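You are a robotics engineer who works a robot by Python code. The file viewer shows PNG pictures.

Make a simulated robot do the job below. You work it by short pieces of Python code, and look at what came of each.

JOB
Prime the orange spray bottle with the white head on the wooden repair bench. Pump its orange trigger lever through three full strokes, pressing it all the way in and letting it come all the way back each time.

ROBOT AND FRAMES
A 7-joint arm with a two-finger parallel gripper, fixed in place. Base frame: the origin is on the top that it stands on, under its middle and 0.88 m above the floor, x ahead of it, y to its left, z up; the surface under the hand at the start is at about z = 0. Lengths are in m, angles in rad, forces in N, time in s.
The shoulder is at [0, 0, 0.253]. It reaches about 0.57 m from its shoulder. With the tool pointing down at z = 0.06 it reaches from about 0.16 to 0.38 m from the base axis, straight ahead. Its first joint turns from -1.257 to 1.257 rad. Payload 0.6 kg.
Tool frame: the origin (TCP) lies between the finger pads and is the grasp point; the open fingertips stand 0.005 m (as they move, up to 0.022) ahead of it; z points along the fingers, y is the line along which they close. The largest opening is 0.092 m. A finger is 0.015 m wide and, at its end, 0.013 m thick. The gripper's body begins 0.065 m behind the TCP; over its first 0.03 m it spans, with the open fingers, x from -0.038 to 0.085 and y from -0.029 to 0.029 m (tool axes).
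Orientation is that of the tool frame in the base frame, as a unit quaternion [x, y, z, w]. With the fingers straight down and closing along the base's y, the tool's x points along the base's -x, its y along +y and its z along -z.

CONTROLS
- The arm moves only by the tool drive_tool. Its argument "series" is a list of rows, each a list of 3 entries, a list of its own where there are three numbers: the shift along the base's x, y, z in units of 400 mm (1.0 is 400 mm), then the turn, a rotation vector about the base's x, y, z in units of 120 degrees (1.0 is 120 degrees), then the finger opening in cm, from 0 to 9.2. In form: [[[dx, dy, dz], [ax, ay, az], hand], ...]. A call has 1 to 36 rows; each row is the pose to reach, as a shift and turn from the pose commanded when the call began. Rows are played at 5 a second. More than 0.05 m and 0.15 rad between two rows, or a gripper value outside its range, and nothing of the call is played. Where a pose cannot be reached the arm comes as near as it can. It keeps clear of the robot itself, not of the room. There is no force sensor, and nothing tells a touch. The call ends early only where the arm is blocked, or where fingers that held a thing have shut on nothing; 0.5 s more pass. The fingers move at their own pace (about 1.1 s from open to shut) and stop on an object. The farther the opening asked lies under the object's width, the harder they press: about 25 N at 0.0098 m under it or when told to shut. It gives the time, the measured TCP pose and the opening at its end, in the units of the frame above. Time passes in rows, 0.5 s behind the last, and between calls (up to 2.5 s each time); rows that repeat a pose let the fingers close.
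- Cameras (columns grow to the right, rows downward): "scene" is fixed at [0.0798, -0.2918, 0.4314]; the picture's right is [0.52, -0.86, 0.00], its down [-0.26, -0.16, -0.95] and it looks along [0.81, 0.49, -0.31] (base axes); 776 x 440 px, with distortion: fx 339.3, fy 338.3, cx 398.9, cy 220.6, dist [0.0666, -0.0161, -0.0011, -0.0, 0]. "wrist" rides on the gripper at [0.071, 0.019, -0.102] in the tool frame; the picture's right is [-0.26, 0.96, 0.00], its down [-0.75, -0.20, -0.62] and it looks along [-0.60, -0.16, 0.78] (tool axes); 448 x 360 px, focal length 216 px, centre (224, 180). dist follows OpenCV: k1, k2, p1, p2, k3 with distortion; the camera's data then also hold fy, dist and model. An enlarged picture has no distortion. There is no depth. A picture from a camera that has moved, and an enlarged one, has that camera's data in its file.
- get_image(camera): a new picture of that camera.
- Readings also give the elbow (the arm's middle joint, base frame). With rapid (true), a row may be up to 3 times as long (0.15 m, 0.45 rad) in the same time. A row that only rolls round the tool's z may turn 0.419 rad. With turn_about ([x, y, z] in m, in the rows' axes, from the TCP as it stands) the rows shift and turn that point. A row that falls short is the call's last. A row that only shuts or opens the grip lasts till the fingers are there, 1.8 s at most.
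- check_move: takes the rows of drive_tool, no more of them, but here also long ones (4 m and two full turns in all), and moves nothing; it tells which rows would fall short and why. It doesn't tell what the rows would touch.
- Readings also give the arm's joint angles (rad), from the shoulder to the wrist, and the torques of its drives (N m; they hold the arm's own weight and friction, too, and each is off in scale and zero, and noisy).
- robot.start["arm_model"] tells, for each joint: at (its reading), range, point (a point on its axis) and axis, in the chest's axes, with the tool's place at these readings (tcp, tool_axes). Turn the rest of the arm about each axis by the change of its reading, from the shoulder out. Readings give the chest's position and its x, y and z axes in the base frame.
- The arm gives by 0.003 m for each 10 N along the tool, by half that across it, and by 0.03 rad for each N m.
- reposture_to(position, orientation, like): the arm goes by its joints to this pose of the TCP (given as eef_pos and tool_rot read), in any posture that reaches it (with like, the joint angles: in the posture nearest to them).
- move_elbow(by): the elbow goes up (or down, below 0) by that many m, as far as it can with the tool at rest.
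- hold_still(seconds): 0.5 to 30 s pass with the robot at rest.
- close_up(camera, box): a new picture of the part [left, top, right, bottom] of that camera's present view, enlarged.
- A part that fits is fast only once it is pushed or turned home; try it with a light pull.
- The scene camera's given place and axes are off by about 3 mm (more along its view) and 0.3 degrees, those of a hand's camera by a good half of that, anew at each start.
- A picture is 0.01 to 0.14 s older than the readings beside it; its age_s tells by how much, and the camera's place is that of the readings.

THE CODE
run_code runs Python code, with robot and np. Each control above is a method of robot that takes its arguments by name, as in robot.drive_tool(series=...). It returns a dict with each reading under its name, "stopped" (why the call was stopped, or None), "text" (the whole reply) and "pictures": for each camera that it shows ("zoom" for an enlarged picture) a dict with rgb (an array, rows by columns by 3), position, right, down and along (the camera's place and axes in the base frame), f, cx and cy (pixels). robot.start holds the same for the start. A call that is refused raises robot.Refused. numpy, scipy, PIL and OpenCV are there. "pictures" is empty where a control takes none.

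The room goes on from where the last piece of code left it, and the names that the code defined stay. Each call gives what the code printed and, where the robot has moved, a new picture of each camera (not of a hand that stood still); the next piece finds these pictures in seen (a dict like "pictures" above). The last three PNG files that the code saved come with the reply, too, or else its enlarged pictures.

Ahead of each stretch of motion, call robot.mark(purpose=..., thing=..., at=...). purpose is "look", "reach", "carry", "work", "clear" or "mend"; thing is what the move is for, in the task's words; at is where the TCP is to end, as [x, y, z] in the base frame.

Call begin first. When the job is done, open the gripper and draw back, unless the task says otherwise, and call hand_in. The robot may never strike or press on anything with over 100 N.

Request:
begin()

```text
The code runs in /workdir/runs/start0.
time_s: 0.0
eef_pos: [0.2149, -0.0852, 0.2605]
tool_rot: [0.0, 1.0, 0.0, 0.0]
grip_width: 0.092
joint angles: [0.377, 0.091, -0.002, 1.573, -0.002, 1.478, -0.377]
joint torques: [0.02, -2.84, 0.14, -2.3, -0.07, 0.12, 0.01]
elbow: [0.0355, -0.0164, 0.4377]
chest position: [0.0004, 0.0006, 0.2527]
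chest axes: [[1.0, -0.0002, 0.0], [0.0002, 1.0, 0.0], [0.0, 0.0, 1.0]]
at 0 s; pictures: scene, wrist
```

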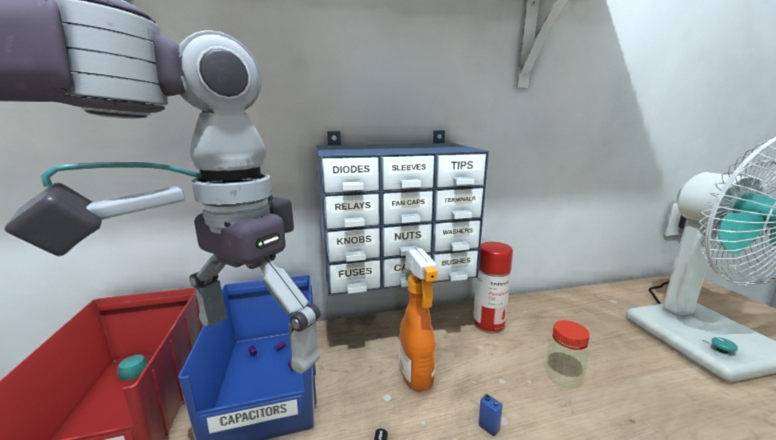

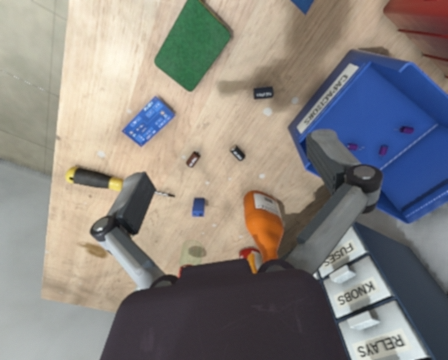

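```python
print(robot.start.keys())
print(robot.start['text'])
print(robot.start['arm_model'])
for k,p in robot.start['pictures'].items():
    print(k,{a:b for a,b in p.items() if a!='rgb'})
z1=robot.close_up(camera='scene',box=[340,230,500,400])
z2=robot.close_up(camera='scene',box=[385,238,460,318])
for z in (z1,z2):
    p=z['pictures']['zoom'];print({a:b for a,b in p.items() if a!='rgb'},p['rgb'].shape)
z3=robot.close_up(camera='wrist',box=[215,175,315,275])
```

```text
dict_keys(['stopped', 'text', 'time_s', 'eef_pos', 'tool_rot', 'grip_width', 'joint angles', 'joint torques', 'elbow', 'chest position', 'chest axes', 'pictures', 'arm_model'])
time_s: 0.0
eef_pos: [0.2149, -0.0852, 0.2605]
tool_rot: [0.0, 1.0, 0.0, 0.0]
grip_width: 0.092
joint angles: [0.377, 0.091, -0.002, 1.573, -0.002, 1.478, -0.377]
joint torques: [0.02, -2.84, 0.14, -2.3, -0.07, 0.12, 0.01]
elbow: [0.0355, -0.0164, 0.4377]
chest position: [0.0004, 0.0006, 0.2527]
chest axes: [[1.0, -0.0002, 0.0], [0.0002, 1.0, 0.0], [0.0, 0.0, 1.0]]
{'at': [0.37717, 0.09076, -0.00105, 1.57202, -0.00105, 1.47882, -0.37682], 'range': [[-1.20428, 1.20428], [-1.46608, 2.05949], [-2.56563, 2.56563], [0.03491, 2.56563], [-1.46608, 1.46608], [-2.00713, 2.00713], [-3.00197, 3.00197]], 'point': [[0.0, 0.0, -0.103], [0.0, 0.0, 0.0], [0.0048, -0.0019, 0.0568], [0.0369, -0.0147, 0.1872], [0.1711, -0.068, 0.1966], [0.2147, -0.0852, 0.1922], [0.2147, -0.0852, 0.1342]], 'axis': [[0.0, 0.0, -1.0], [0.3683, 0.9297, 0.0], [0.0843, -0.0334, 0.9959], [0.3692, 0.9294, -0.0001], [-0.0854, 0.0338, -0.9958], [0.3681, 0.9298, 0.0], [0.0, 0.0, -1.0]], 'slides': [False, False, False, False, False, False, False], 'tcp': [0.2147, -0.0852, 0.0082], 'tool_axes': [[-1.0, 0.0002, 0.0], [0.0002, 1.0, 0.0], [0.0, 0.0, -1.0]]}
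scene {'position': array([ 0.0798, -0.2918,  0.4314]), 'right': array([ 0.5172, -0.8559,  0.    ]), 'down': array([-0.2614, -0.1579, -0.9522]), 'along': array([ 0.815 ,  0.4925, -0.3054]), 'f': 339.3, 'cx': 398.9, 'cy': 220.6, 'fy': 338.3, 'dist': array([ 0.0666, -0.0161, -0.0011, -0.    ,  0.    ]), 'model': 'radial', 'age_s': 0.128}
wrist {'position': array([ 0.1451, -0.0666,  0.3641]), 'right': array([2.638e-01, 9.646e-01, 1.000e-04]), 'down': array([ 0.7532, -0.206 ,  0.6247]), 'along': array([ 0.6027, -0.1647, -0.7809]), 'f': 215.6, 'cx': 224.0, 'cy': 180.0, 'age_s': 0.135}
{'position': array([ 0.0798, -0.2918,  0.4314]), 'right': array([ 0.5172, -0.8559,  0.    ]), 'down': array([-0.2614, -0.1579, -0.9522]), 'along': array([ 0.815 ,  0.4925, -0.3054]), 'f': 895.3, 'cx': 332.9, 'cy': -25.0, 'age_s': 0.128} (443, 776, 3)
{'position': array([ 0.0798, -0.2918,  0.4314]), 'right': array([ 0.5172, -0.8559,  0.    ]), 'down': array([-0.2614, -0.1579, -0.9522]), 'along': array([ 0.815 ,  0.4925, -0.3054]), 'f': 1879.7, 'cx': 257.6, 'cy': -96.5, 'age_s': 0.128} (443, 776, 3)
at 0 s; pictures: 002_zoom.png, 003_zoom.png, 004_zoom.png
```

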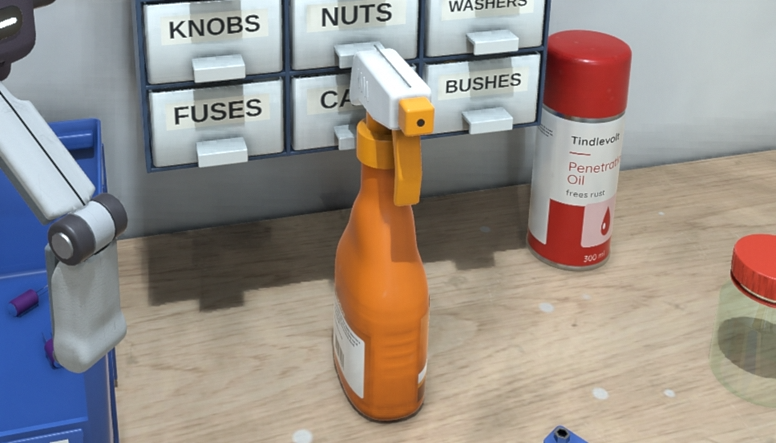

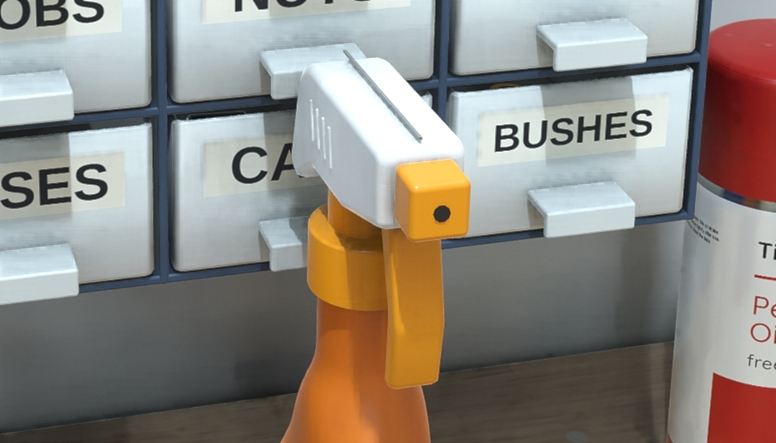

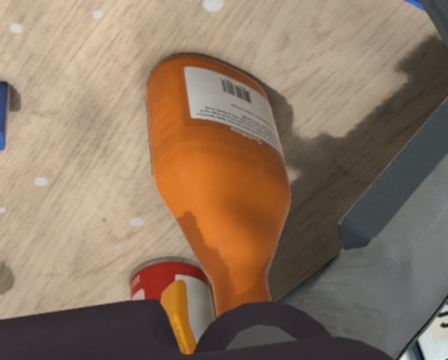

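```python
import cv2
from PIL import Image, ImageDraw
from scipy.spatial.transform import Rotation as R
def ray(p,u,v):
    if 'dist' in p:
        K=np.array([[p['f'],0,p['cx']],[0,p['fy'],p['cy']],[0,0,1]])
        x,y=cv2.undistortPoints(np.array([[[u,v]]],float),K,np.array(p['dist']))[0,0]
    else:
        x,y=(u-p['cx'])/p['f'],(v-p['cy'])/p['f']
    d=p['along']+x*p['right']+y*p['down']
    return np.array(p['position']),d/np.linalg.norm(d)
def onz(p,u,v,z):
    o,d=ray(p,u,v);return o+d*(z-o[2])/d[2]
def tri(*rs):
    A=np.zeros((3,3));b=np.zeros(3)
    for o,d in rs:
        M=np.eye(3)-np.outer(d,d);A+=M;b+=M@o
    x=np.linalg.solve(A,b)
    return x,[float(np.linalg.norm(np.cross(x-o,d))) for o,d in rs]
def proj(p,X):
    X=np.array(X)-p['position'];x,y,z=X@p['right'],X@p['down'],X@p['along']
    x=x/z;y=y/z
    if 'dist' in p:
        k1,k2,p1,p2,k3=p['dist'];r2=x*x+y*y;s=1+k1*r2+k2*r2*r2
        x,y=x*s+2*p1*x*y+p2*(r2+2*x*x),y*s+p1*(r2+2*y*y)+2*p2*x*y
        return np.stack([p['f']*x+p['cx'],p['fy']*y+p['cy']],-1)
    return np.stack([p['f']*x+p['cx'],p['f']*y+p['cy']],-1)
np.set_printoptions(precision=4,suppress=True)
Z1,Z2,Z3=[z['pictures']['zoom'] for z in (z1,z2,z3)]
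print({a:b for a,b in Z3.items() if a!='rgb'})
print('trig tip',tri(ray(Z2,414,386),ray(Z3,173,285)))
print('neck',tri(ray(Z1,378,190),ray(Z3,241,285)))
print('bottom front scene',onz(Z1,392,421,0))
for uv in [(160,62),(190,53),(230,65),(265,88)]: print(uv,onz(Z3,*uv,0))
print('battery',onz(robot.start['pictures']['scene'],489,432,0),onz(robot.start['pictures']['wrist'],199,199,0))
S0=robot.start['pictures']['scene'];W0=robot.start['pictures']['wrist']
print('white spot',tri(ray(S0,387,397),ray(Z3,212,3)))
print('can bottom',onz(Z1,575,270,0))
z4=robot.close_up(camera='wrist',box=[280,190,448,360])
z5=robot.close_up(camera='scene',box=[380,300,460,400])
z6=robot.close_up(camera='scene',box=[0,130,350,400])
```

```text
{'position': array([ 0.1451, -0.0666,  0.3641]), 'right': array([0.2638, 0.9646, 0.0001]), 'down': array([ 0.7532, -0.206 ,  0.6247]), 'along': array([ 0.6027, -0.1647, -0.7809]), 'f': 776.1, 'cx': 76.4, 'cy': 18.0, 'age_s': 0.135}
trig tip (array([ 0.4625, -0.1074,  0.1644]), [0.0008613298367958662, 0.0008613298367957062])
neck (array([ 0.4841, -0.0781,  0.1545]), [0.0004576058065448765, 0.000457605806544768])
bottom front scene [ 0.4775 -0.0941  0.    ]
(160, 62) [ 0.4742 -0.102   0.    ]
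(190, 53) [ 0.4717 -0.0825  0.    ]
(230, 65) [ 0.4884 -0.0599  0.    ]
(265, 88) [ 0.5143 -0.0409 -0.    ]
battery [ 0.464  -0.2069  0.    ] [ 0.4654 -0.2144  0.    ]
white spot (array([ 0.4225, -0.0632,  0.0189]), [0.001033756431894202, 0.001033756431894242])
can bottom [ 0.6851 -0.1462  0.    ]
at 0 s; pictures: 005_zoom.png, 006_zoom.png, 007_zoom.png
```

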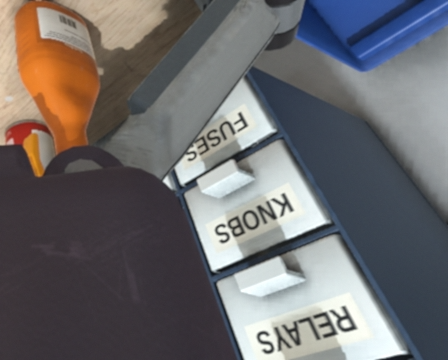

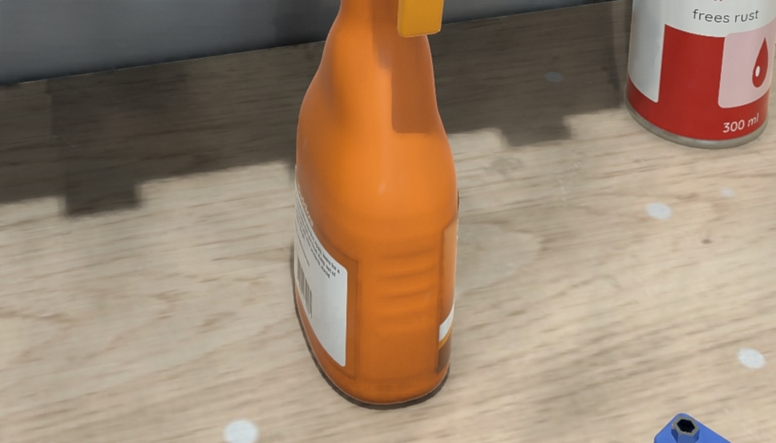

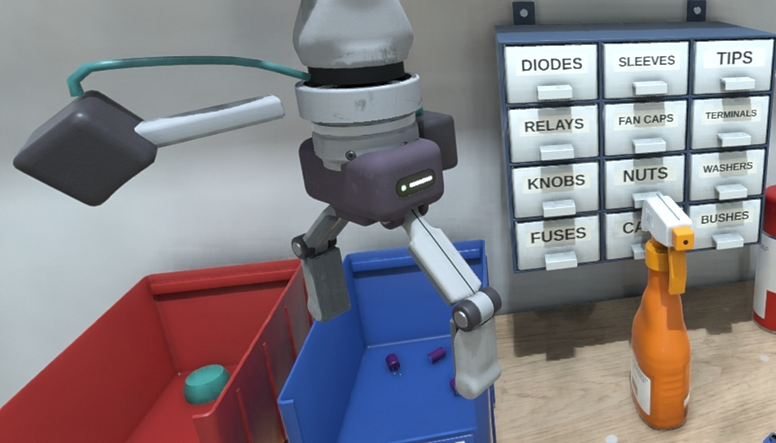

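```python
zs=robot.close_up(camera='scene',box=[300,340,480,440])['pictures']['zoom']
zw=robot.close_up(camera='wrist',box=[170,70,330,230])['pictures']['zoom']
for z in (0.21,0.22,0.23,0.24,0.25):
    a=onz(Z2,348,52,z);b=onz(Z2,421,138,z);print(z,a,b,np.degrees(np.arctan2(*(b-a)[[1,0]])))
```

```text
0.21 [ 0.5563 -0.0365  0.21  ] [ 0.5116 -0.0839  0.21  ] -133.35767954677326
0.22 [ 0.5348 -0.0481  0.22  ] [ 0.4921 -0.0933  0.22  ] -133.35767954677334
0.23 [ 0.5133 -0.0596  0.23  ] [ 0.4726 -0.1026  0.23  ] -133.3576795467733
0.24 [ 0.4918 -0.0711  0.24  ] [ 0.4531 -0.112   0.24  ] -133.35767954677326
0.25 [ 0.4702 -0.0826  0.25  ] [ 0.4336 -0.1214  0.25  ] -133.35767954677328
at 0 s; pictures: 008_zoom.png, 009_zoom.png
```

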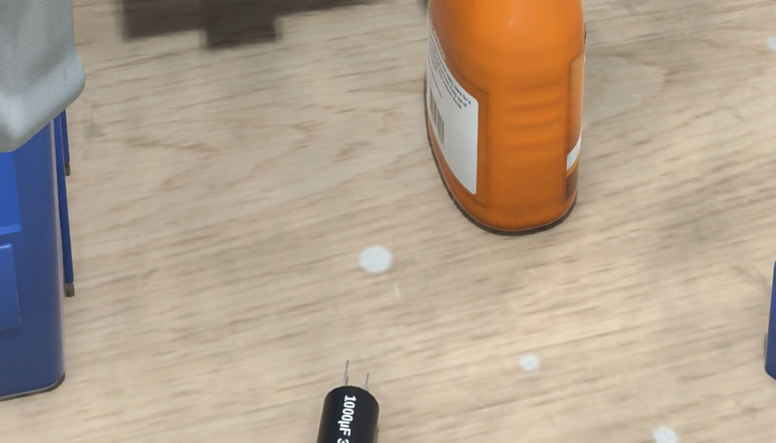

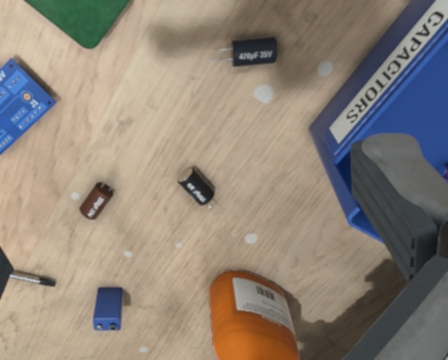

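```python
print(tri(ray(zs,375,259),ray(zw,251,238)))
print(tri(ray(zs,529,361),ray(zw,179,244)))
print(tri(ray(zs,666,435),ray(zw,128,254)))
Z4,Z5,Z6=[z['pictures']['zoom'] for z in (z4,z5,z6)]
print('knobs handle',tri(ray(Z6,558,204),ray(Z4,226,180)))
print('relays handle',tri(ray(Z6,556,151),ray(Z4,270,278)))
print('bin front top corner',onz(W0,290,127,0.019),onz(S0,315,432,0.019))
for uv in [(311,277),(222,286),(181,378),(314,360)]:
    print(uv,[onz(S0,*uv,z) for z in (0.07,0.1,0.13,0.15)])
for uv in [(414,64),(352,50),(406,222),(305,168),(290,127)]:
    print('w',uv,[onz(W0,*uv,z) for z in (0.07,0.1,0.13,0.15)])
```

```text
(array([ 0.4241, -0.0625,  0.0162]), [0.0005791561811250565, 0.0005791561811251584])
(array([ 0.4157, -0.1275,  0.0145]), [0.001186976955787455, 0.00118697695578747])
(array([ 0.4137, -0.1761,  0.0153]), [0.0009147729385208926, 0.0009147729385209836])
knobs handle (array([0.4539, 0.0129, 0.2224]), [0.0025658462266478404, 0.002565846226647792])
relays handle (array([0.4558, 0.0137, 0.2745]), [0.0013794081728425954, 0.0013794081728425364])
bin front top corner [0.3291 0.0003 0.019 ] [ 0.3266 -0.0115  0.019 ]
(311, 277) [array([0.5778, 0.2439, 0.07  ]), array([0.5364, 0.1994, 0.1   ]), array([0.4951, 0.1549, 0.13  ]), array([0.4675, 0.1253, 0.15  ])]
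(222, 286) [array([0.4515, 0.3773, 0.07  ]), array([0.4206, 0.3218, 0.1   ]), array([0.3898, 0.2662, 0.13  ]), array([0.3692, 0.2292, 0.15  ])]
(181, 378) [array([0.2644, 0.177 , 0.07  ]), array([0.2491, 0.1381, 0.1   ]), array([0.2338, 0.0992, 0.13  ]), array([0.2235, 0.0733, 0.15  ])]
(314, 360) [array([0.3828, 0.0418, 0.07  ]), array([0.3577, 0.0141, 0.1   ]), array([ 0.3325, -0.0136,  0.13  ]), array([ 0.3158, -0.032 ,  0.15  ])]
w (414, 64) [array([0.2583, 0.143 , 0.07  ]), array([0.2468, 0.1217, 0.1   ]), array([0.2352, 0.1003, 0.13  ]), array([0.2275, 0.086 , 0.15  ])]
w (352, 50) [array([0.2226, 0.0686, 0.07  ]), array([0.2147, 0.0548, 0.1   ]), array([0.2068, 0.041 , 0.13  ]), array([0.2015, 0.0318, 0.15  ])]
w (406, 222) [array([0.5789, 0.2053, 0.07  ]), array([0.5346, 0.1776, 0.1   ]), array([0.4904, 0.1499, 0.13  ]), array([0.4609, 0.1314, 0.15  ])]
w (305, 168) [array([0.383 , 0.0088, 0.07  ]), array([0.3588, 0.0011, 0.1   ]), array([ 0.3345, -0.0066,  0.13  ]), array([ 0.3183, -0.0117,  0.15  ])]
w (290, 127) [array([ 0.3019, -0.0096,  0.07  ]), array([ 0.2859, -0.0154,  0.1   ]), array([ 0.2699, -0.0212,  0.13  ]), array([ 0.2593, -0.0251,  0.15  ])]
at 0 s; pictures: none, as the robot has not moved
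```

```python
za=robot.close_up(camera='scene',box=[315,200,485,300])['pictures']['zoom']
zb=robot.close_up(camera='wrist',box=[310,225,430,345])['pictures']['zoom']
zc=robot.close_up(camera='scene',box=[170,240,340,380])['pictures']['zoom']
```

```text
at 0 s; pictures: 010_zoom.png, 011_zoom.png, 012_zoom.png
```

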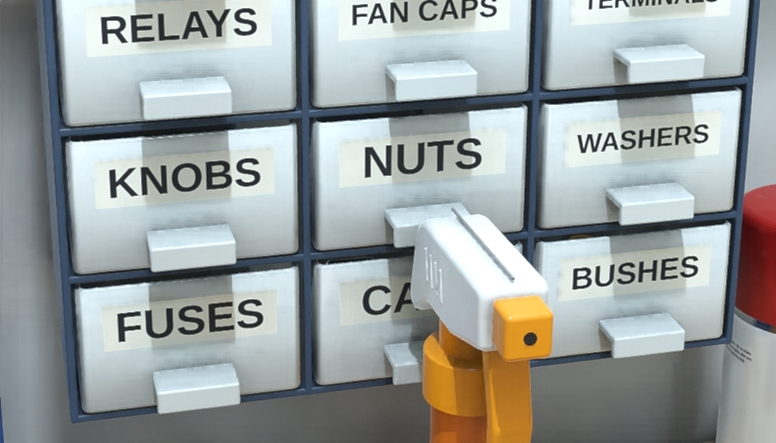

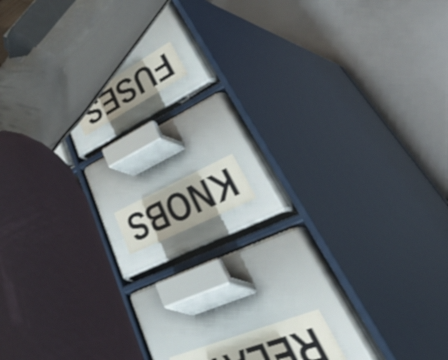

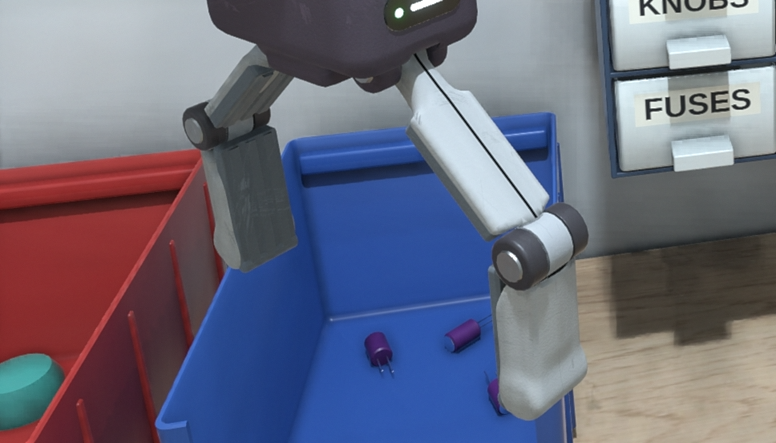

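```python
print('knobs h front top L',tri(ray(za,149,246),ray(zb,160,138)))
print('knobs h front top R',tri(ray(za,236,238),ray(zb,108,167)))
print('relays h front top L',tri(ray(za,141,93),ray(zb,229,283)))
print('relays h front top R',tri(ray(za,231,88),ray(zb,163,307)))
print('cross',tri(ray(za,305,115),ray(zb,125,289)))
print('crossL',tri(ray(za,58,134),ray(zb,302,217)))
print('cross2',tri(ray(za,306,259),ray(zb,77,168)))
print('cross2L',tri(ray(za,69,282),ray(zb,222,85)))
zz=tri(ray(za,149,246),ray(zb,160,138))[0][2]
P=np.array([onz(za,*uv,zz) for uv in [(149,246),(236,238),(393,224),(620,203),(694,197)]]);print(P)
d=P[-1]-P[0];print(np.degrees(np.arctan2(d[1],d[0])))
t=d/np.linalg.norm(d);n=np.array([-t[1],t[0],0]);up=np.array([0,0,1.])
def tn(X): X=np.array(X);return np.stack([X@t,X@n,X@up],-1)
print(tn(P))
def onplane(p,u,v,N,c):
    o,d=ray(p,u,v);return o+d*(c-o@N)/(d@N)
nh=P[0]@n
for uv in [(155,389),(240,380),(158,414),(241,405),(391,366),(393,385)]: print('low handles',tn(onplane(za,*uv,n,nh)))
print('neck',tn([0.4841,-0.0781,0.1545]),'tip',tn([0.4625,-0.1074,0.1644]))
tb=np.array([0.4841,-0.0781,0])@t
for name,uv in dict(ridgeR=(348,52),ridgeF=(421,138),noz=(442,213),tip=(414,386),trigmid=(420,320),trigtop=(417,243)).items(): print(name,tn(onplane(Z2,*uv,t,tb)))
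print('knuckle',onplane(zc,545,243,np.array([1,0,0]),0.2149),onplane(zc,545,405,np.array([1,0,0]),0.2149))
print('bin',tn([0.333,-0.01,0.13]),tn([0.49,0.15,0.13]))
```

```text
knobs h front top L (array([0.4375, 0.0169, 0.2252]), [0.0018361536362178675, 0.0018361536362178942])
knobs h front top R (array([ 0.4601, -0.0028,  0.2242]), [0.0018367881216125547, 0.0018367881216125536])
relays h front top L (array([0.4387, 0.0176, 0.2789]), [0.001930790942236864, 0.0019307909422369505])
relays h front top R (array([ 0.4608, -0.0025,  0.278 ]), [0.00180619214849501, 0.0018061921484950165])
cross (array([ 0.4964, -0.0078,  0.2597]), [0.0012589817367927574, 0.0012589817367928168])
crossL (array([0.4318, 0.049 , 0.2619]), [0.0010967781790651363, 0.0010967781790652423])
cross2 (array([ 0.4907, -0.0109,  0.2077]), [0.0006516001311379556, 0.0006516001311378342])
cross2L (array([0.4308, 0.0478, 0.2083]), [0.0007331067080011933, 0.0007331067080011556])
[[ 0.4412  0.0196  0.2252]
 [ 0.462  -0.0016  0.2252]
 [ 0.5006 -0.0416  0.2252]
 [ 0.5604 -0.1025  0.2252]
 [ 0.58   -0.1235  0.2252]]
-45.88507213962128
[[0.293  0.3304 0.2252]
 [0.3228 0.3306 0.2252]
 [0.3784 0.3305 0.2252]
 [0.4636 0.331  0.2252]
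 [0.4924 0.3304 0.2252]]
low handles [0.2925 0.3304 0.1707]
low handles [0.3225 0.3304 0.1705]
low handles [0.2931 0.3304 0.1607]
low handles [0.3226 0.3304 0.1605]
low handles [0.3777 0.3304 0.1694]
low handles [0.3785 0.3304 0.1616]
neck [0.3931 0.2932 0.1545] tip [0.3991 0.2573 0.1644]
ridgeR [0.3931 0.3025 0.2405]
ridgeF [0.3931 0.2389 0.2441]
noz [0.3931 0.2222 0.2329]
tip [0.3931 0.2388 0.1775]
trigmid [0.3931 0.2357 0.1976]
trigtop [0.3931 0.2396 0.2162]
knuckle [ 0.2149 -0.1396  0.3029] [ 0.2149 -0.1347  0.2599]
bin [0.239  0.2321 0.13  ] [0.2334 0.4562 0.13  ]
at 0 s; pictures: none, as the robot has not moved
```

```python
from scipy.optimize import least_squares
M=robot.start['arm_model'];q0=np.array(M['at']);rng=np.array(M['range']);chest=np.array([0,0,0.2527])
def fk(q,pts=False):
    Rm=np.eye(3);p=np.zeros(3);J=[]
    for i in range(7):
        a=np.array(M['axis'][i]);c=np.array(M['point'][i])
        J.append(Rm@c+p+chest)
        Ri=R.from_rotvec(a/np.linalg.norm(a)*(q[i]-q0[i])).as_matrix()
        p=p+Rm@(c-Ri@c);Rm=Rm@Ri
    out=(Rm@np.array(M['tcp'])+p+chest,Rm@np.array(M['tool_axes']).T)
    return out+(np.array(J),) if pts else out
def ori(head,pitch,roll=0):
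    h,pp=np.radians([head,pitch])
    z=np.array([np.cos(h)*np.cos(pp),np.sin(h)*np.cos(pp),-np.sin(pp)])
    y=np.array([np.sin(h),-np.cos(h),0]);x=np.cross(y,z)
    return R.from_matrix(np.stack([x,y,z],1))*R.from_rotvec([0,0,np.radians(roll)])
def ik(p,Ro,qi,w=0.002):
    def f(q):
        a,b=fk(q);return np.r_[a-p,0.2*(R.from_matrix(b)*Ro.inv()).as_rotvec(),w*(q-qi)[2]]
    s=least_squares(f,np.clip(qi,rng[:,0]+1e-3,rng[:,1]-1e-3),bounds=(rng[:,0],rng[:,1]));return s.x,np.linalg.norm(s.fun[:6])
def B(a,b,c): return a*t+b*n+c*up
for pitch in (0,10,20,30):
    for qi in ([0,.6,0,1.5,.8,-.8,2],[0,.6,0,1.5,-.8,-.8,-2],[0,.6,0,1.5,.8,.8,2],[0,.6,0,1.5,-.8,.8,-2]):
        q,e=ik(B(.395,.28,.175),ori(-40,pitch),np.array(qi));print(pitch,q,round(e,4),fk(q,True)[2][3])
```

```text
0 [ 0.1913  1.4473  0.9302  0.9187  0.9515 -1.0903  3.002 ] 0.0 [ 0.1902 -0.0184  0.2627]
0 [-0.2083  1.3896 -0.      0.8759  1.0294 -0.4057 -2.5611] 0.0 [0.1869 0.0395 0.2647]
0 [ 0.1913  1.4473  0.9302  0.9187  0.9515 -1.0903  3.002 ] 0.0 [ 0.1902 -0.0184  0.2627]
0 [-0.2083  1.3896 -0.      0.8759  1.0294 -0.4057 -2.5611] 0.0 [0.1869 0.0395 0.2647]
10 [ 0.2042  1.3526  0.9682  0.9379  1.0355 -0.8634  3.002 ] 0.0001 [ 0.1882 -0.02    0.2813]
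10 [-0.1923  1.2316 -0.      0.9998  0.9097 -0.2455 -2.6276] 0.0 [0.1833 0.0356 0.2946]
10 [ 0.2042  1.3526  0.9682  0.9379  1.0355 -0.8634  3.0019] 0.0001 [ 0.1882 -0.02    0.2813]
10 [-0.1923  1.2316 -0.      0.9998  0.9097 -0.2455 -2.6276] 0.0 [0.1833 0.0356 0.2946]
20 [ 0.1626  1.2558  0.8768  0.8709  1.0538 -0.5317  3.002 ] 0.0001 [ 0.1855 -0.0129  0.2978]
20 [-0.163   1.1338 -0.      0.9992  0.7944 -0.0371 -2.7251] 0.0 [0.1793 0.0294 0.3127]
20 [ 0.1626  1.2558  0.8768  0.8709  1.0538 -0.5317  3.002 ] 0.0001 [ 0.1855 -0.0129  0.2978]
20 [-0.163   1.1338 -0.      0.9992  0.7944 -0.0371 -2.7251] 0.0 [0.1793 0.0294 0.3127]
30 [ 0.0572  1.1984  0.6249  0.6955  1.0034 -0.0831  3.0019] 0.0001 [0.1841 0.0027 0.3048]
30 [-0.1256  1.1065 -0.0001  0.8746  0.7102  0.2257 -2.8367] 0.0 [0.1786 0.0225 0.3176]
30 [ 0.0572  1.1984  0.6248  0.6955  1.0034 -0.0831  3.0019] 0.0001 [0.1841 0.0027 0.3048]
30 [-0.1256  1.1065 -0.      0.8746  0.7103  0.2256 -2.8367] 0.0 [0.1786 0.0225 0.3176]
at 0 s; pictures: none, as the robot has not moved
```

```python
cmd={'p':np.array([0.2149,-0.0852,0.2605]),'R':R.from_quat([0,1,0,0]),'g':9.2}
def mkrows(path):
    return [[[float(x) for x in (p-cmd['p'])/0.4],[float(x) for x in (Ro*cmd['R'].inv()).as_rotvec()/np.radians(120)],float(g)] for p,Ro,g in path]
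def go(path):
    r=robot.drive_tool(series=mkrows(path))
    cmd['p'],cmd['R'],cmd['g']=np.array(path[-1][0]),path[-1][1],path[-1][2]
    print(r['text']);print('stopped',r['stopped'],'tn',tn(r['eef_pos']),'cmd',tn(cmd['p']))
    return r
Rg=ori(-41,10);pre=B(.335,.266,.192)
q1,e=ik(pre,Rg,np.array([-.2,1.2,0,1,.9,-.25,-2.6]));print(q1,e)
N=26;path=[]
ss=np.linspace(0,1,N+1)[1:];ss=0.5*ss+0.5*(3*ss**2-2*ss**3)
for s in ss:
    q=q0+(q1-q0)*s;p,Rm,J=fk(q,True)
    pl=cmd['p']+(pre-cmd['p'])*s
    g=9.2+(7.0-9.2)*min(1,s/0.7)
    path.append((pl,R.from_matrix(Rm),g))
    qq,e=ik(pl,R.from_matrix(Rm),q)
    print(tn(pl),'wrist',tn(pl-0.184*Rm[:,2]),'cam',tn(pl+Rm@[.1,.02,-.12]),qq,round(e,4))
path[-1]=(pre,Rg,7.0)
print(max((a[1]*b[1].inv()).magnitude() for a,b in zip(path[1:],path)))
print(robot.check_move(series=mkrows(path))['text'])
```

```text
[-0.3616  0.9918  0.      1.4753  1.1134 -0.2589 -2.3501] 3.405617378312807e-11
[0.2134 0.0986 0.259 ] wrist [0.2099 0.0976 0.443 ] cam [0.1292 0.0373 0.3771] [ 0.3598  0.093  -0.001   1.5792  0.0246  1.4494 -0.4193] 0.0
[0.2166 0.103  0.2573] wrist [0.2087 0.1009 0.4411] cam [0.1321 0.0376 0.373 ] [ 0.3376  0.0951 -0.001   1.5866  0.059   1.4161 -0.4722] 0.0
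[0.2202 0.108  0.2553] wrist [0.2072 0.1051 0.4388] cam [0.1357 0.0384 0.3685] [ 0.3101  0.0984 -0.001   1.5948  0.1012  1.3773 -0.5339] 0.0
[0.2243 0.1136 0.253 ] wrist [0.2053 0.1101 0.436 ] cam [0.1399 0.0397 0.3636] [ 0.2774  0.1034 -0.0009  1.6034  0.1503  1.3333 -0.6028] 0.0
[0.2287 0.1197 0.2506] wrist [0.203  0.1161 0.4328] cam [0.1447 0.0415 0.3584] [ 0.2396  0.1107 -0.0009  1.612   0.2053  1.2841 -0.6778] 0.0
[0.2335 0.1263 0.248 ] wrist [0.2004 0.123  0.4289] cam [0.1501 0.044  0.3532] [ 0.197   0.1209 -0.0009  1.6202  0.2652  1.23   -0.7574] 0.0
[0.2386 0.1333 0.2452] wrist [0.1973 0.1309 0.4245] cam [0.1562 0.0473 0.3482] [ 0.1502  0.1347 -0.0008  1.6274  0.3286  1.1712 -0.8408] 0.0
[0.2439 0.1406 0.2422] wrist [0.1938 0.1397 0.4193] cam [0.1628 0.0513 0.3435] [ 0.1001  0.1529 -0.0008  1.6332  0.3943  1.1081 -0.9268] 0.0
[0.2494 0.1482 0.2392] wrist [0.1899 0.1492 0.4133] cam [0.17   0.0563 0.3394] [ 0.0477  0.1761 -0.0007  1.6372  0.461   1.0409 -1.0147] 0.0
[0.2552 0.1561 0.236 ] wrist [0.1858 0.1594 0.4064] cam [0.1777 0.0622 0.3359] [-0.0057  0.2045 -0.0007  1.6391  0.5274  0.9701 -1.1038] 0.0
[0.261  0.1641 0.2328] wrist [0.1813 0.17   0.3986] cam [0.1856 0.069  0.3332] [-0.0588  0.2386 -0.0006  1.6388  0.5924  0.8961 -1.1937] 0.0
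[0.2669 0.1723 0.2295] wrist [0.1767 0.1809 0.3897] cam [0.1936 0.077  0.3313] [-0.1101  0.2782 -0.0005  1.6363  0.6548  0.8194 -1.284 ] 0.0
[0.2729 0.1805 0.2263] wrist [0.1721 0.1917 0.3798] cam [0.2016 0.086  0.3301] [-0.1587  0.323  -0.0005  1.6316  0.7139  0.7404 -1.3741] 0.0
[0.2788 0.1887 0.223 ] wrist [0.1675 0.2021 0.3688] cam [0.2092 0.0962 0.3297] [-0.2033  0.3725 -0.0005  1.625   0.769   0.6596 -1.4639] 0.0
[0.2848 0.1969 0.2197] wrist [0.1632 0.212  0.3569] cam [0.2163 0.1074 0.3297] [-0.2433  0.4259 -0.0004  1.6167  0.8199  0.5773 -1.553 ] 0.0
[0.2906 0.2049 0.2165] wrist [0.1592 0.221  0.3442] cam [0.2226 0.1196 0.3301] [-0.2781  0.4822 -0.0004  1.6071  0.8664  0.4939 -1.6409] 0.0
[0.2963 0.2128 0.2133] wrist [0.1557 0.2289 0.3308] cam [0.2279 0.1326 0.3304] [-0.3075  0.5405 -0.0003  1.5964  0.9084  0.4097 -1.7273] 0.0
[0.3019 0.2204 0.2103] wrist [0.1528 0.2357 0.3171] cam [0.2322 0.1462 0.3305] [-0.3313  0.5996 -0.0003  1.5849  0.9462  0.3253 -1.8117] 0.0
[0.3072 0.2277 0.2073] wrist [0.1507 0.2411 0.3031] cam [0.2355 0.16   0.3301] [-0.3495  0.6587 -0.0002  1.5727  0.9798  0.2412 -1.8935] 0.0
[0.3123 0.2347 0.2045] wrist [0.1493 0.2453 0.2893] cam [0.2376 0.1738 0.3291] [-0.3625  0.7168 -0.0002  1.5598  1.0095  0.158  -1.9724] 0.0
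[0.317  0.2413 0.2019] wrist [0.1487 0.2483 0.2759] cam [0.2388 0.1871 0.3273] [-0.3707  0.7727 -0.0002  1.5463  1.0355  0.0768 -2.0478] 0.0
[0.3215 0.2474 0.1995] wrist [0.1489 0.2501 0.2632] cam [0.2391 0.1997 0.3249] [-0.3745  0.8258 -0.0001  1.5321  1.0579 -0.0015 -2.1193] 0.0
[0.3255 0.253  0.1972] wrist [0.1497 0.2511 0.2515] cam [0.2389 0.2112 0.3219] [-0.3746  0.875  -0.0001  1.5176  1.0768 -0.0757 -2.186 ] 0.0
[0.3292 0.258  0.1952] wrist [0.1511 0.2514 0.2409] cam [0.2382 0.2214 0.3184] [-0.3719  0.9196 -0.      1.5029  1.0923 -0.1443 -2.2474] 0.0
[0.3323 0.2623 0.1935] wrist [0.1527 0.2511 0.2317] cam [0.2372 0.2302 0.3148] [-0.3672  0.9588 -0.      1.4886  1.1044 -0.2059 -2.3025] 0.0
[0.335 0.266 0.192] wrist [0.1545 0.2506 0.224 ] cam [0.2363 0.2375 0.3113] [-0.3616  0.9918  0.      1.4753  1.1134 -0.2589 -2.3501] 0.0
0.14208985843061245
every row is in reach
at 0 s; pictures: scene, wrist
```

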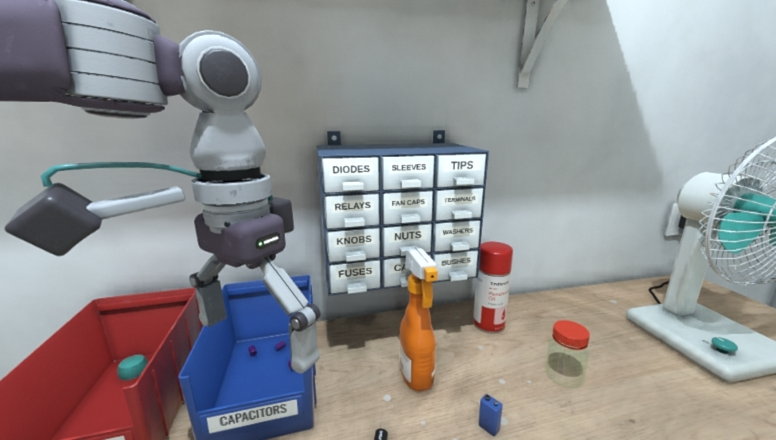

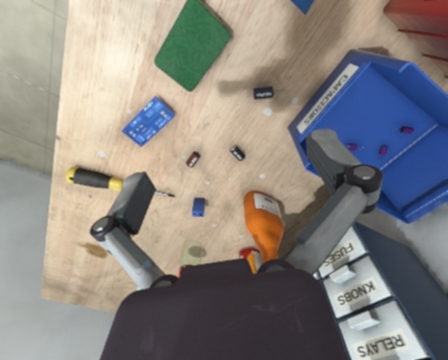

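```python
robot.mark(purpose='reach',thing='orange trigger lever of the orange spray bottle',at=[float(x) for x in pre])
r=go(path)
w1=robot.get_image(camera='wrist')['pictures']['wrist']
c=proj(w1,B(.393,.275,.19));print(c)
w1z=robot.close_up(camera='wrist',box=[int(c[0]-75),int(c[1]-70),int(c[0]+75),int(c[1]+50)])['pictures']['zoom']
s1z=robot.close_up(camera='scene',box=[330,235,470,335])['pictures']['zoom']
```

```text
time_s: 5.8
eef_pos: [0.424, -0.0556, 0.1934]
tool_rot: [0.718, -0.269, 0.601, 0.226]
grip_width: 0.0719
joint angles: [-0.623, 1.037, -0.443, 1.538, 0.855, -0.084, -2.164]
joint torques: [-0.17, -4.61, -1.54, -1.9, 0.91, -0.22, 0.04]
elbow: [0.1468, 0.0942, 0.3321]
joints allow a turn about the tool's z of: [5.585, -1.92]
chest position: [0.0004, 0.0006, 0.2527]
chest axes: [[1.0, 0.0, 0.0], [0.0, 1.0, 0.0], [0.0, 0.0, 1.0]]
stopped None tn [0.3351 0.2657 0.1934] cmd [0.335 0.266 0.192]
[216.7917 121.4423]
at 6 s; pictures: scene, wrist, 017_zoom.png, 018_zoom.png
```

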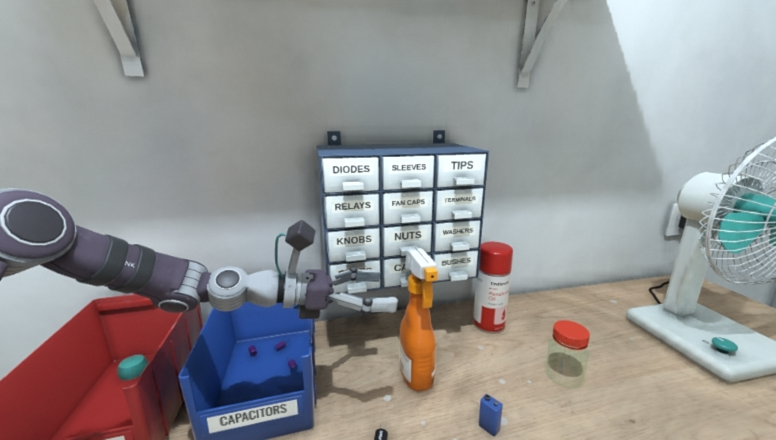

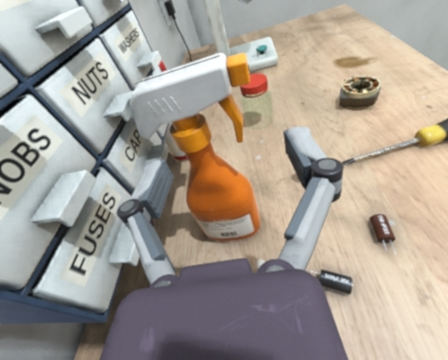

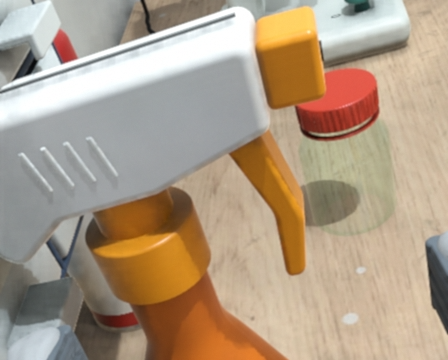

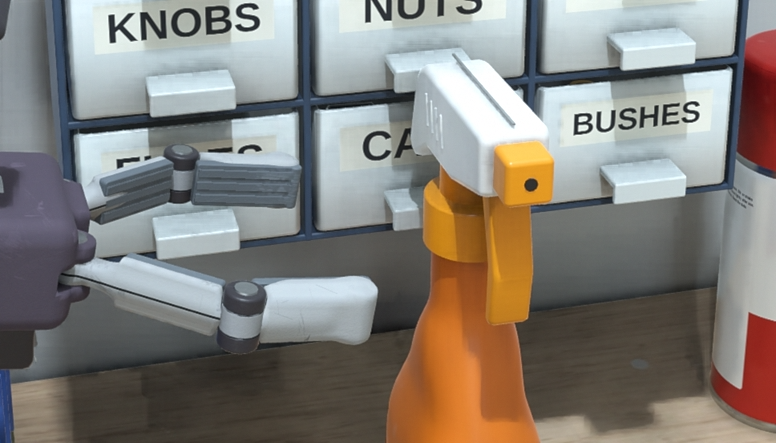

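```python
w1b=robot.close_up(camera='wrist',box=[115,45,275,173])['pictures']['zoom']
pts={
'ridgeF':((421,138),(234,13)),
'tip near front corner':((391,388),(298,274)),
'nozzle front top near':((411,183),(303,33)),
'nozzle front bot near':((412,240),(321,98)),
'trigger knee near':((398,320),(296,213)),
}
for k,(a,b) in pts.items():
    x,e=tri(ray(Z2,*a),ray(w1z,*b));print(k,tn(x),e)
# neck axis: vertical planes
def vplane(p,u,v):
    o,d=ray(p,u,v);N=np.cross(d,up);N/=np.linalg.norm(N);return N[:2],N@o
def axis(*a):
    A=np.array([vplane(*x)[0] for x in a]);b=np.array([vplane(*x)[1] for x in a]);sg=np.array([1,-1]*(len(a)//2))
    s=np.linalg.lstsq(np.c_[A,-sg],b,rcond=None);return tn(np.r_[s[0][:2],0]),s[0][2],s[1]
print('collar',axis((Z2,307,250),(Z2,404,250),(w1z,96,268),(w1z,203,240)))
print('neck',axis((s1z,430,280),(s1z,490,280),(w1z,138,318),(w1z,212,284),(Z3,214,290),(Z3,268,285)))
Image.fromarray(w1b['rgb']).resize((1344,1080),Image.LANCZOS).save('a.png')
```

```text
ridgeF [0.4005 0.2614 0.2327] [0.0004372457502203858, 0.0004372457502204317]
tip near front corner [0.3946 0.2613 0.1635] [0.0005708001182551247, 0.0005708001182551551]
nozzle front top near [0.3937 0.2476 0.2277] [0.0004369394767790896, 0.0004369394767790238]
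nozzle front bot near [0.3939 0.2464 0.2131] [0.00029751060002808084, 0.0002975106000279675]
trigger knee near [0.3946 0.2579 0.1845] [0.00024101659148544175, 0.00024101659148547929]
collar (array([0.3953, 0.3002, 0.    ]), np.float64(0.014235371051897315), array([0.]))
neck (array([0.3932, 0.2957, 0.    ]), np.float64(0.0031691725128764124), array([0.0008]))
at 6 s; pictures: a.png
```

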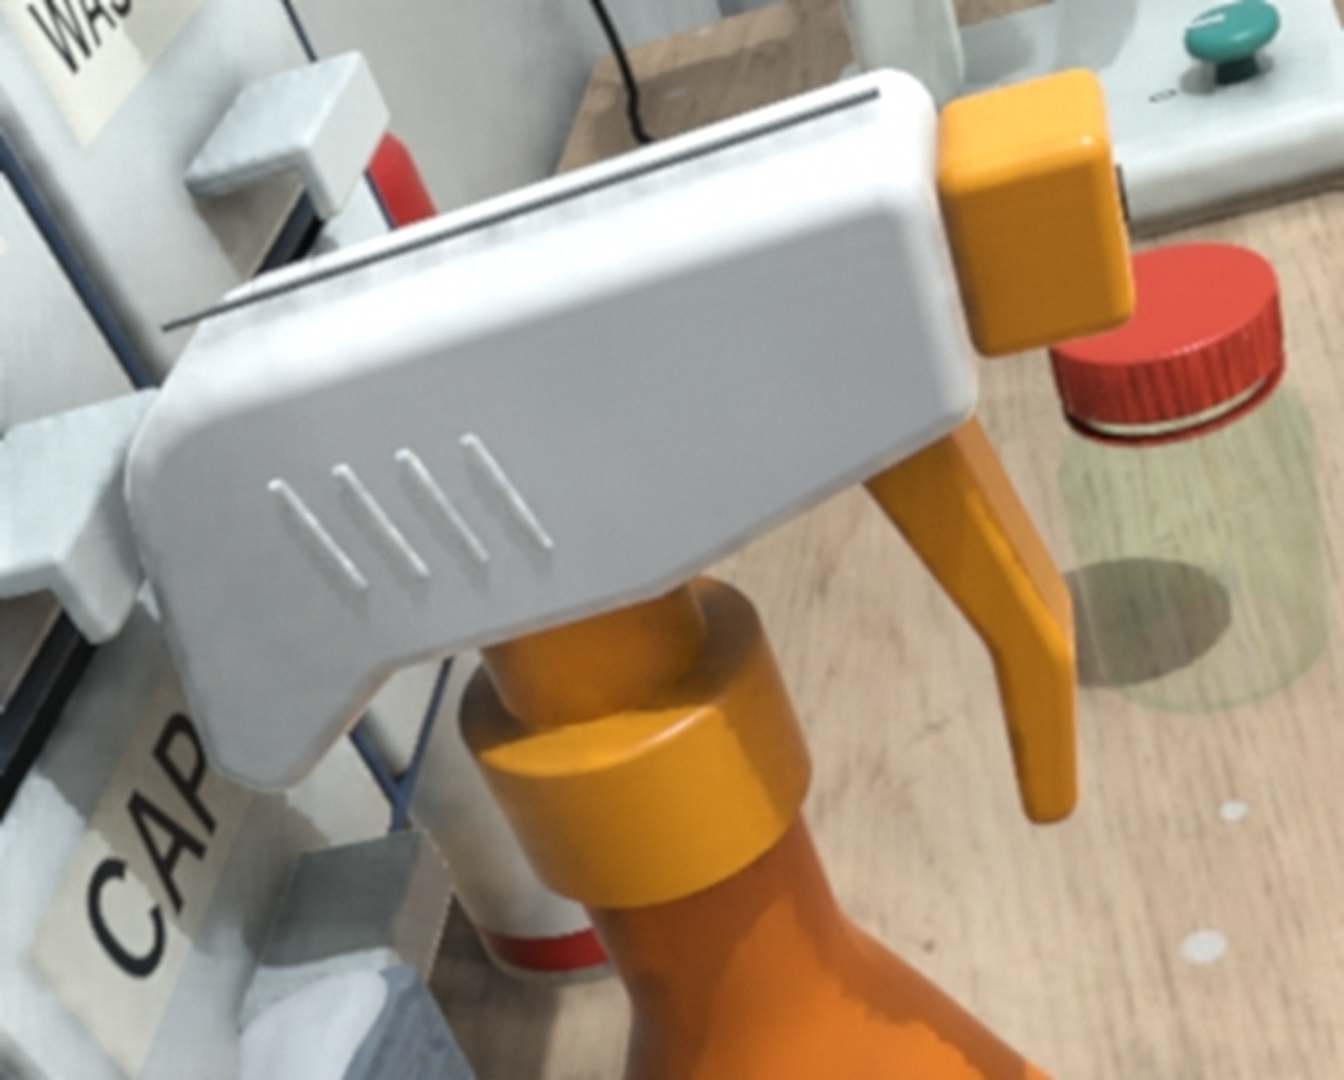

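```python
rf,e1=tri(ray(Z2,421,138),ray(w1b,878/3,93/3));rr,e2=tri(ray(Z2,346,51),ray(w1b,164/3,328/3))
print(tn(rf),tn(rr),e1,e2)
dn=rf-rr;dn[2]=0;dn/=np.linalg.norm(dn);print('heading',np.degrees(np.arctan2(dn[1],dn[0])))
sd=np.array([-dn[1],dn[0],0]) # side direction, away from the hand
ca=axis((Z2,307,250),(Z2,404,250),(w1b,490/3,780/3),(w1b,785/3,690/3));print(ca)
# collar by wrist tangents + mid plane
N1,c1=vplane(w1b,492/3,785/3);N2,c2=vplane(w1b,786/3,690/3);N3,c3=vplane(Z2,307,255)
print('three tangents',(lambda s:(tn(np.r_[s[:2],0]),s[2]))(np.linalg.solve(np.array([[*N1,-1],[*N2,1],[*N3,-1]]),[c1,c2,c3])))
s=np.linalg.solve(np.array([[*N1,-1],[*N2,1],[*sd[:2],0]]),[c1,c2,rf@sd]);ax=np.r_[s[:2],0];print('plane',tn(ax),s[2])
def bf(X): X=np.array(X)-ax;return np.stack([X@dn,X@sd,X@up],-1)
def BF(a,b,c): return ax+a*dn+b*sd+c*up
def sideview(p,off,name,sc=8000):
    a=np.arange(-0.05,0.07,1/sc);z=np.arange(0.245,0.135,-1/sc);A,Zz=np.meshgrid(a,z)
    X=ax+A[...,None]*dn+off*sd+Zz[...,None]*up
    uv=proj(p,X).astype(np.float32);im=cv2.remap(p['rgb'],uv[...,0],uv[...,1],cv2.INTER_CUBIC)
    I=Image.fromarray(im);D=ImageDraw.Draw(I,'RGBA')
    for k in range(-5,8): x=(k*0.01+0.05)*sc;D.line([x,0,x,I.size[1]],fill=(0,0,255,90));D.text((x+2,2),str(k*10),fill=(255,0,0))
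    for k in range(14,25): y=(0.245-k*0.01)*sc;D.line([0,y,I.size[0],y],fill=(0,0,255,90));D.text((2,y+2),str(k*10),fill=(255,0,0))
    I.save(name);return I
sideview(w1b,-0.0065,'a.png');sideview(w1b,-0.0125,'b.png')
print('tail',bf(onplane(w1b,275/3,788/3,sd,ax@sd-0.011)))
print('collar top near',bf(onplane(w1b,625/3,765/3,sd,ax@sd-0.014)),'bot',bf(onplane(w1b,680/3,895/3,sd,ax@sd-0.014)))
print('caps handle front top near',tn(tri(ray(za,391,366),ray(w1b,415/3,930/3))[0]),tri(ray(za,391,366),ray(w1b,415/3,930/3))[1])
print('nuts handle far top',tn(onz(w1b,160/3,388/3,0.2245)),'washers',tn(tri(ray(za,620,203),ray(w1b,305/3,152/3))[0]),tn(tri(ray(za,694,197),ray(w1b,358/3,52/3))[0]))
```

```text
[0.4005 0.2615 0.2324] [0.3987 0.3243 0.2306] [0.0006260224697829692, 0.0006260224697830463] [0.000871753509095016, 0.0008717535090949584]
heading -134.23949204996296
(array([0.395 , 0.2989, 0.    ]), np.float64(0.01407604341099289), array([0.]))
three tangents (array([0.3973, 0.2999, 0.    ]), np.float64(0.015174203223148858))
plane [0.3994 0.3007 0.    ] 0.015391905430537978
tail [-0.0321 -0.011   0.1913]
collar top near [ 0.0027 -0.014   0.1874] bot [ 0.002 -0.014  0.171]
caps handle front top near [0.3762 0.3205 0.1773] [0.002396062834913981, 0.002396062834913909]
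nuts handle far top [0.4005 0.3284 0.2245] washers [0.4656 0.3355 0.2217] [0.4952 0.3362 0.2217]
at 6 s; pictures: a.png, b.png
```

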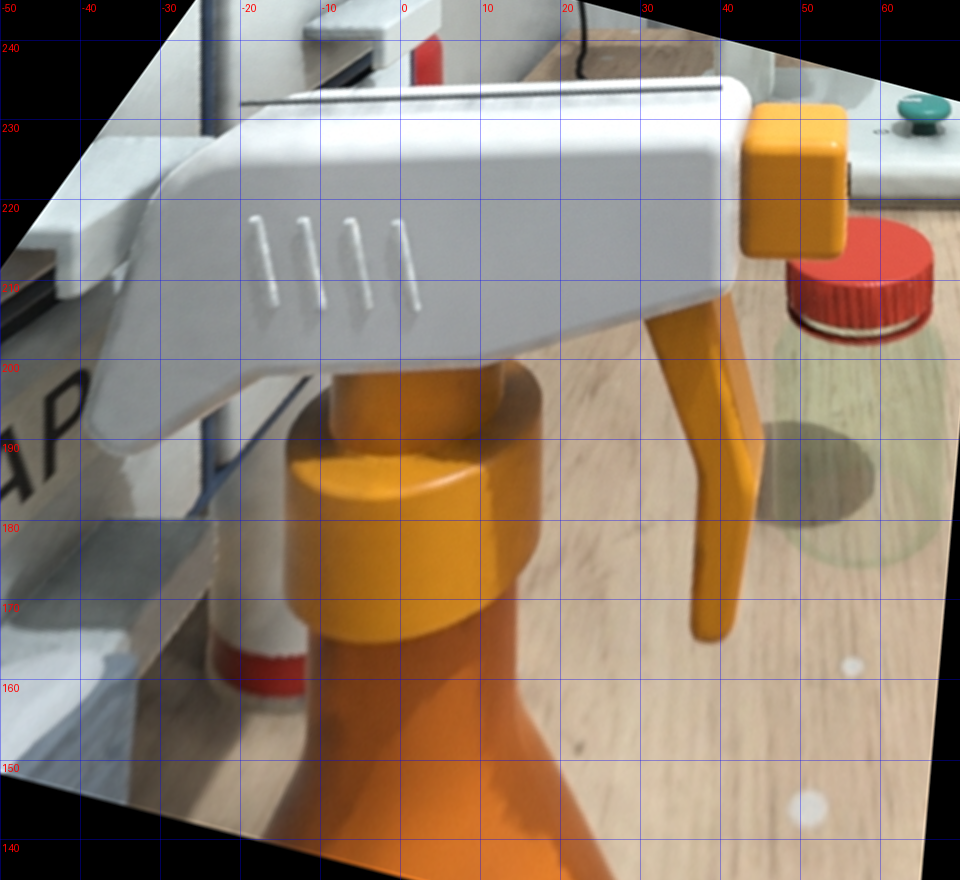

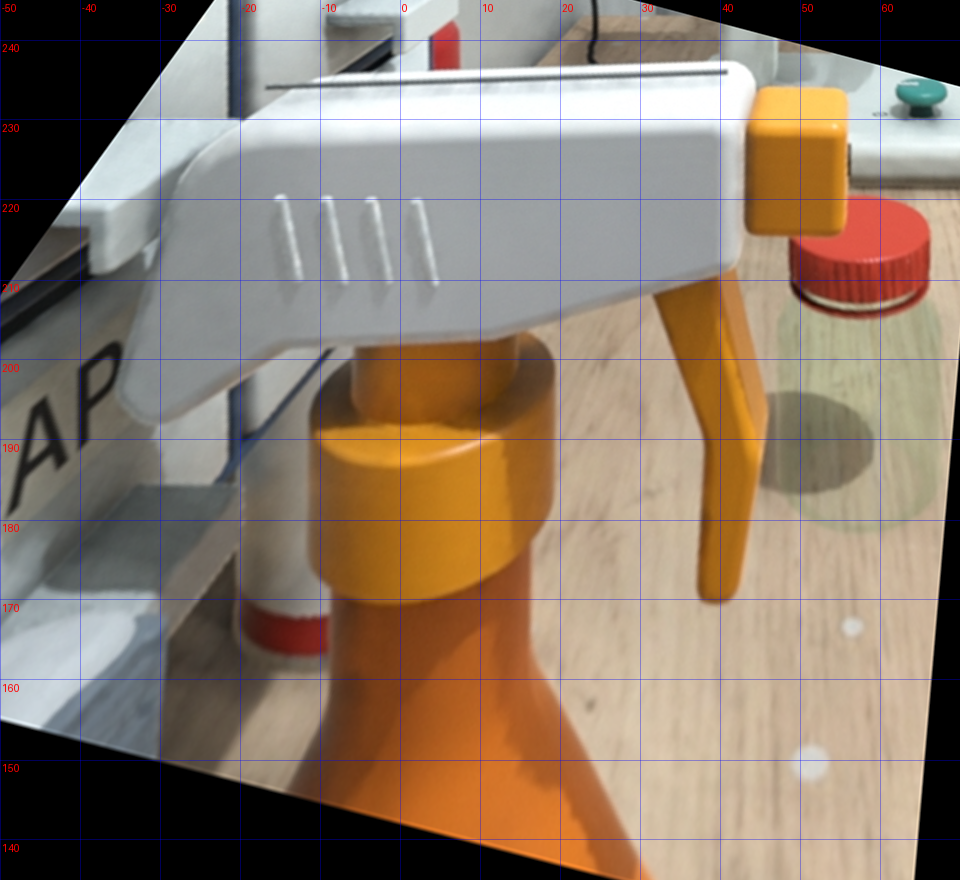

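```python
print('bin',tri(ray(zc,553,114),ray(Z4,364,70)))
def overlay(p,r,name,sc=3):
    I=Image.fromarray(p['rgb']).resize((p['rgb'].shape[1]*sc,p['rgb'].shape[0]*sc),Image.LANCZOS);D=ImageDraw.Draw(I)
    Ro=R.from_quat(r['tool_rot']);P=np.array(r['eef_pos']);w=r['grip_width']
    tip=adv(w)
    for sg in (-1,1):
        q=[P+Ro.apply([x,sg*w/2,z]) for x,z in [(.0075,tip),(-.0075,tip),(-.0075,tip-.035),(.0075,tip-.035),(.0075,tip)]]+[P+Ro.apply([.0075,sg*(w/2+.013),tip])]
        D.line([tuple(x) for x in (proj(p,q)+0.0)*sc],fill=(255,0,0))
    I.save(name)
def adv(w): s=w/2-.004;return np.sqrt(.06**2-s*s)-.038
wf=robot.close_up(camera='wrist',box=[100,90,350,290])['pictures']['zoom']
overlay(wf,r,'a.png');overlay(s1z,r,'b.png',2)
```

```text
bin (array([0.4846, 0.1479, 0.138 ]), [0.0012512414507608383, 0.0012512414507607449])
at 6 s; pictures: a.png, b.png
```

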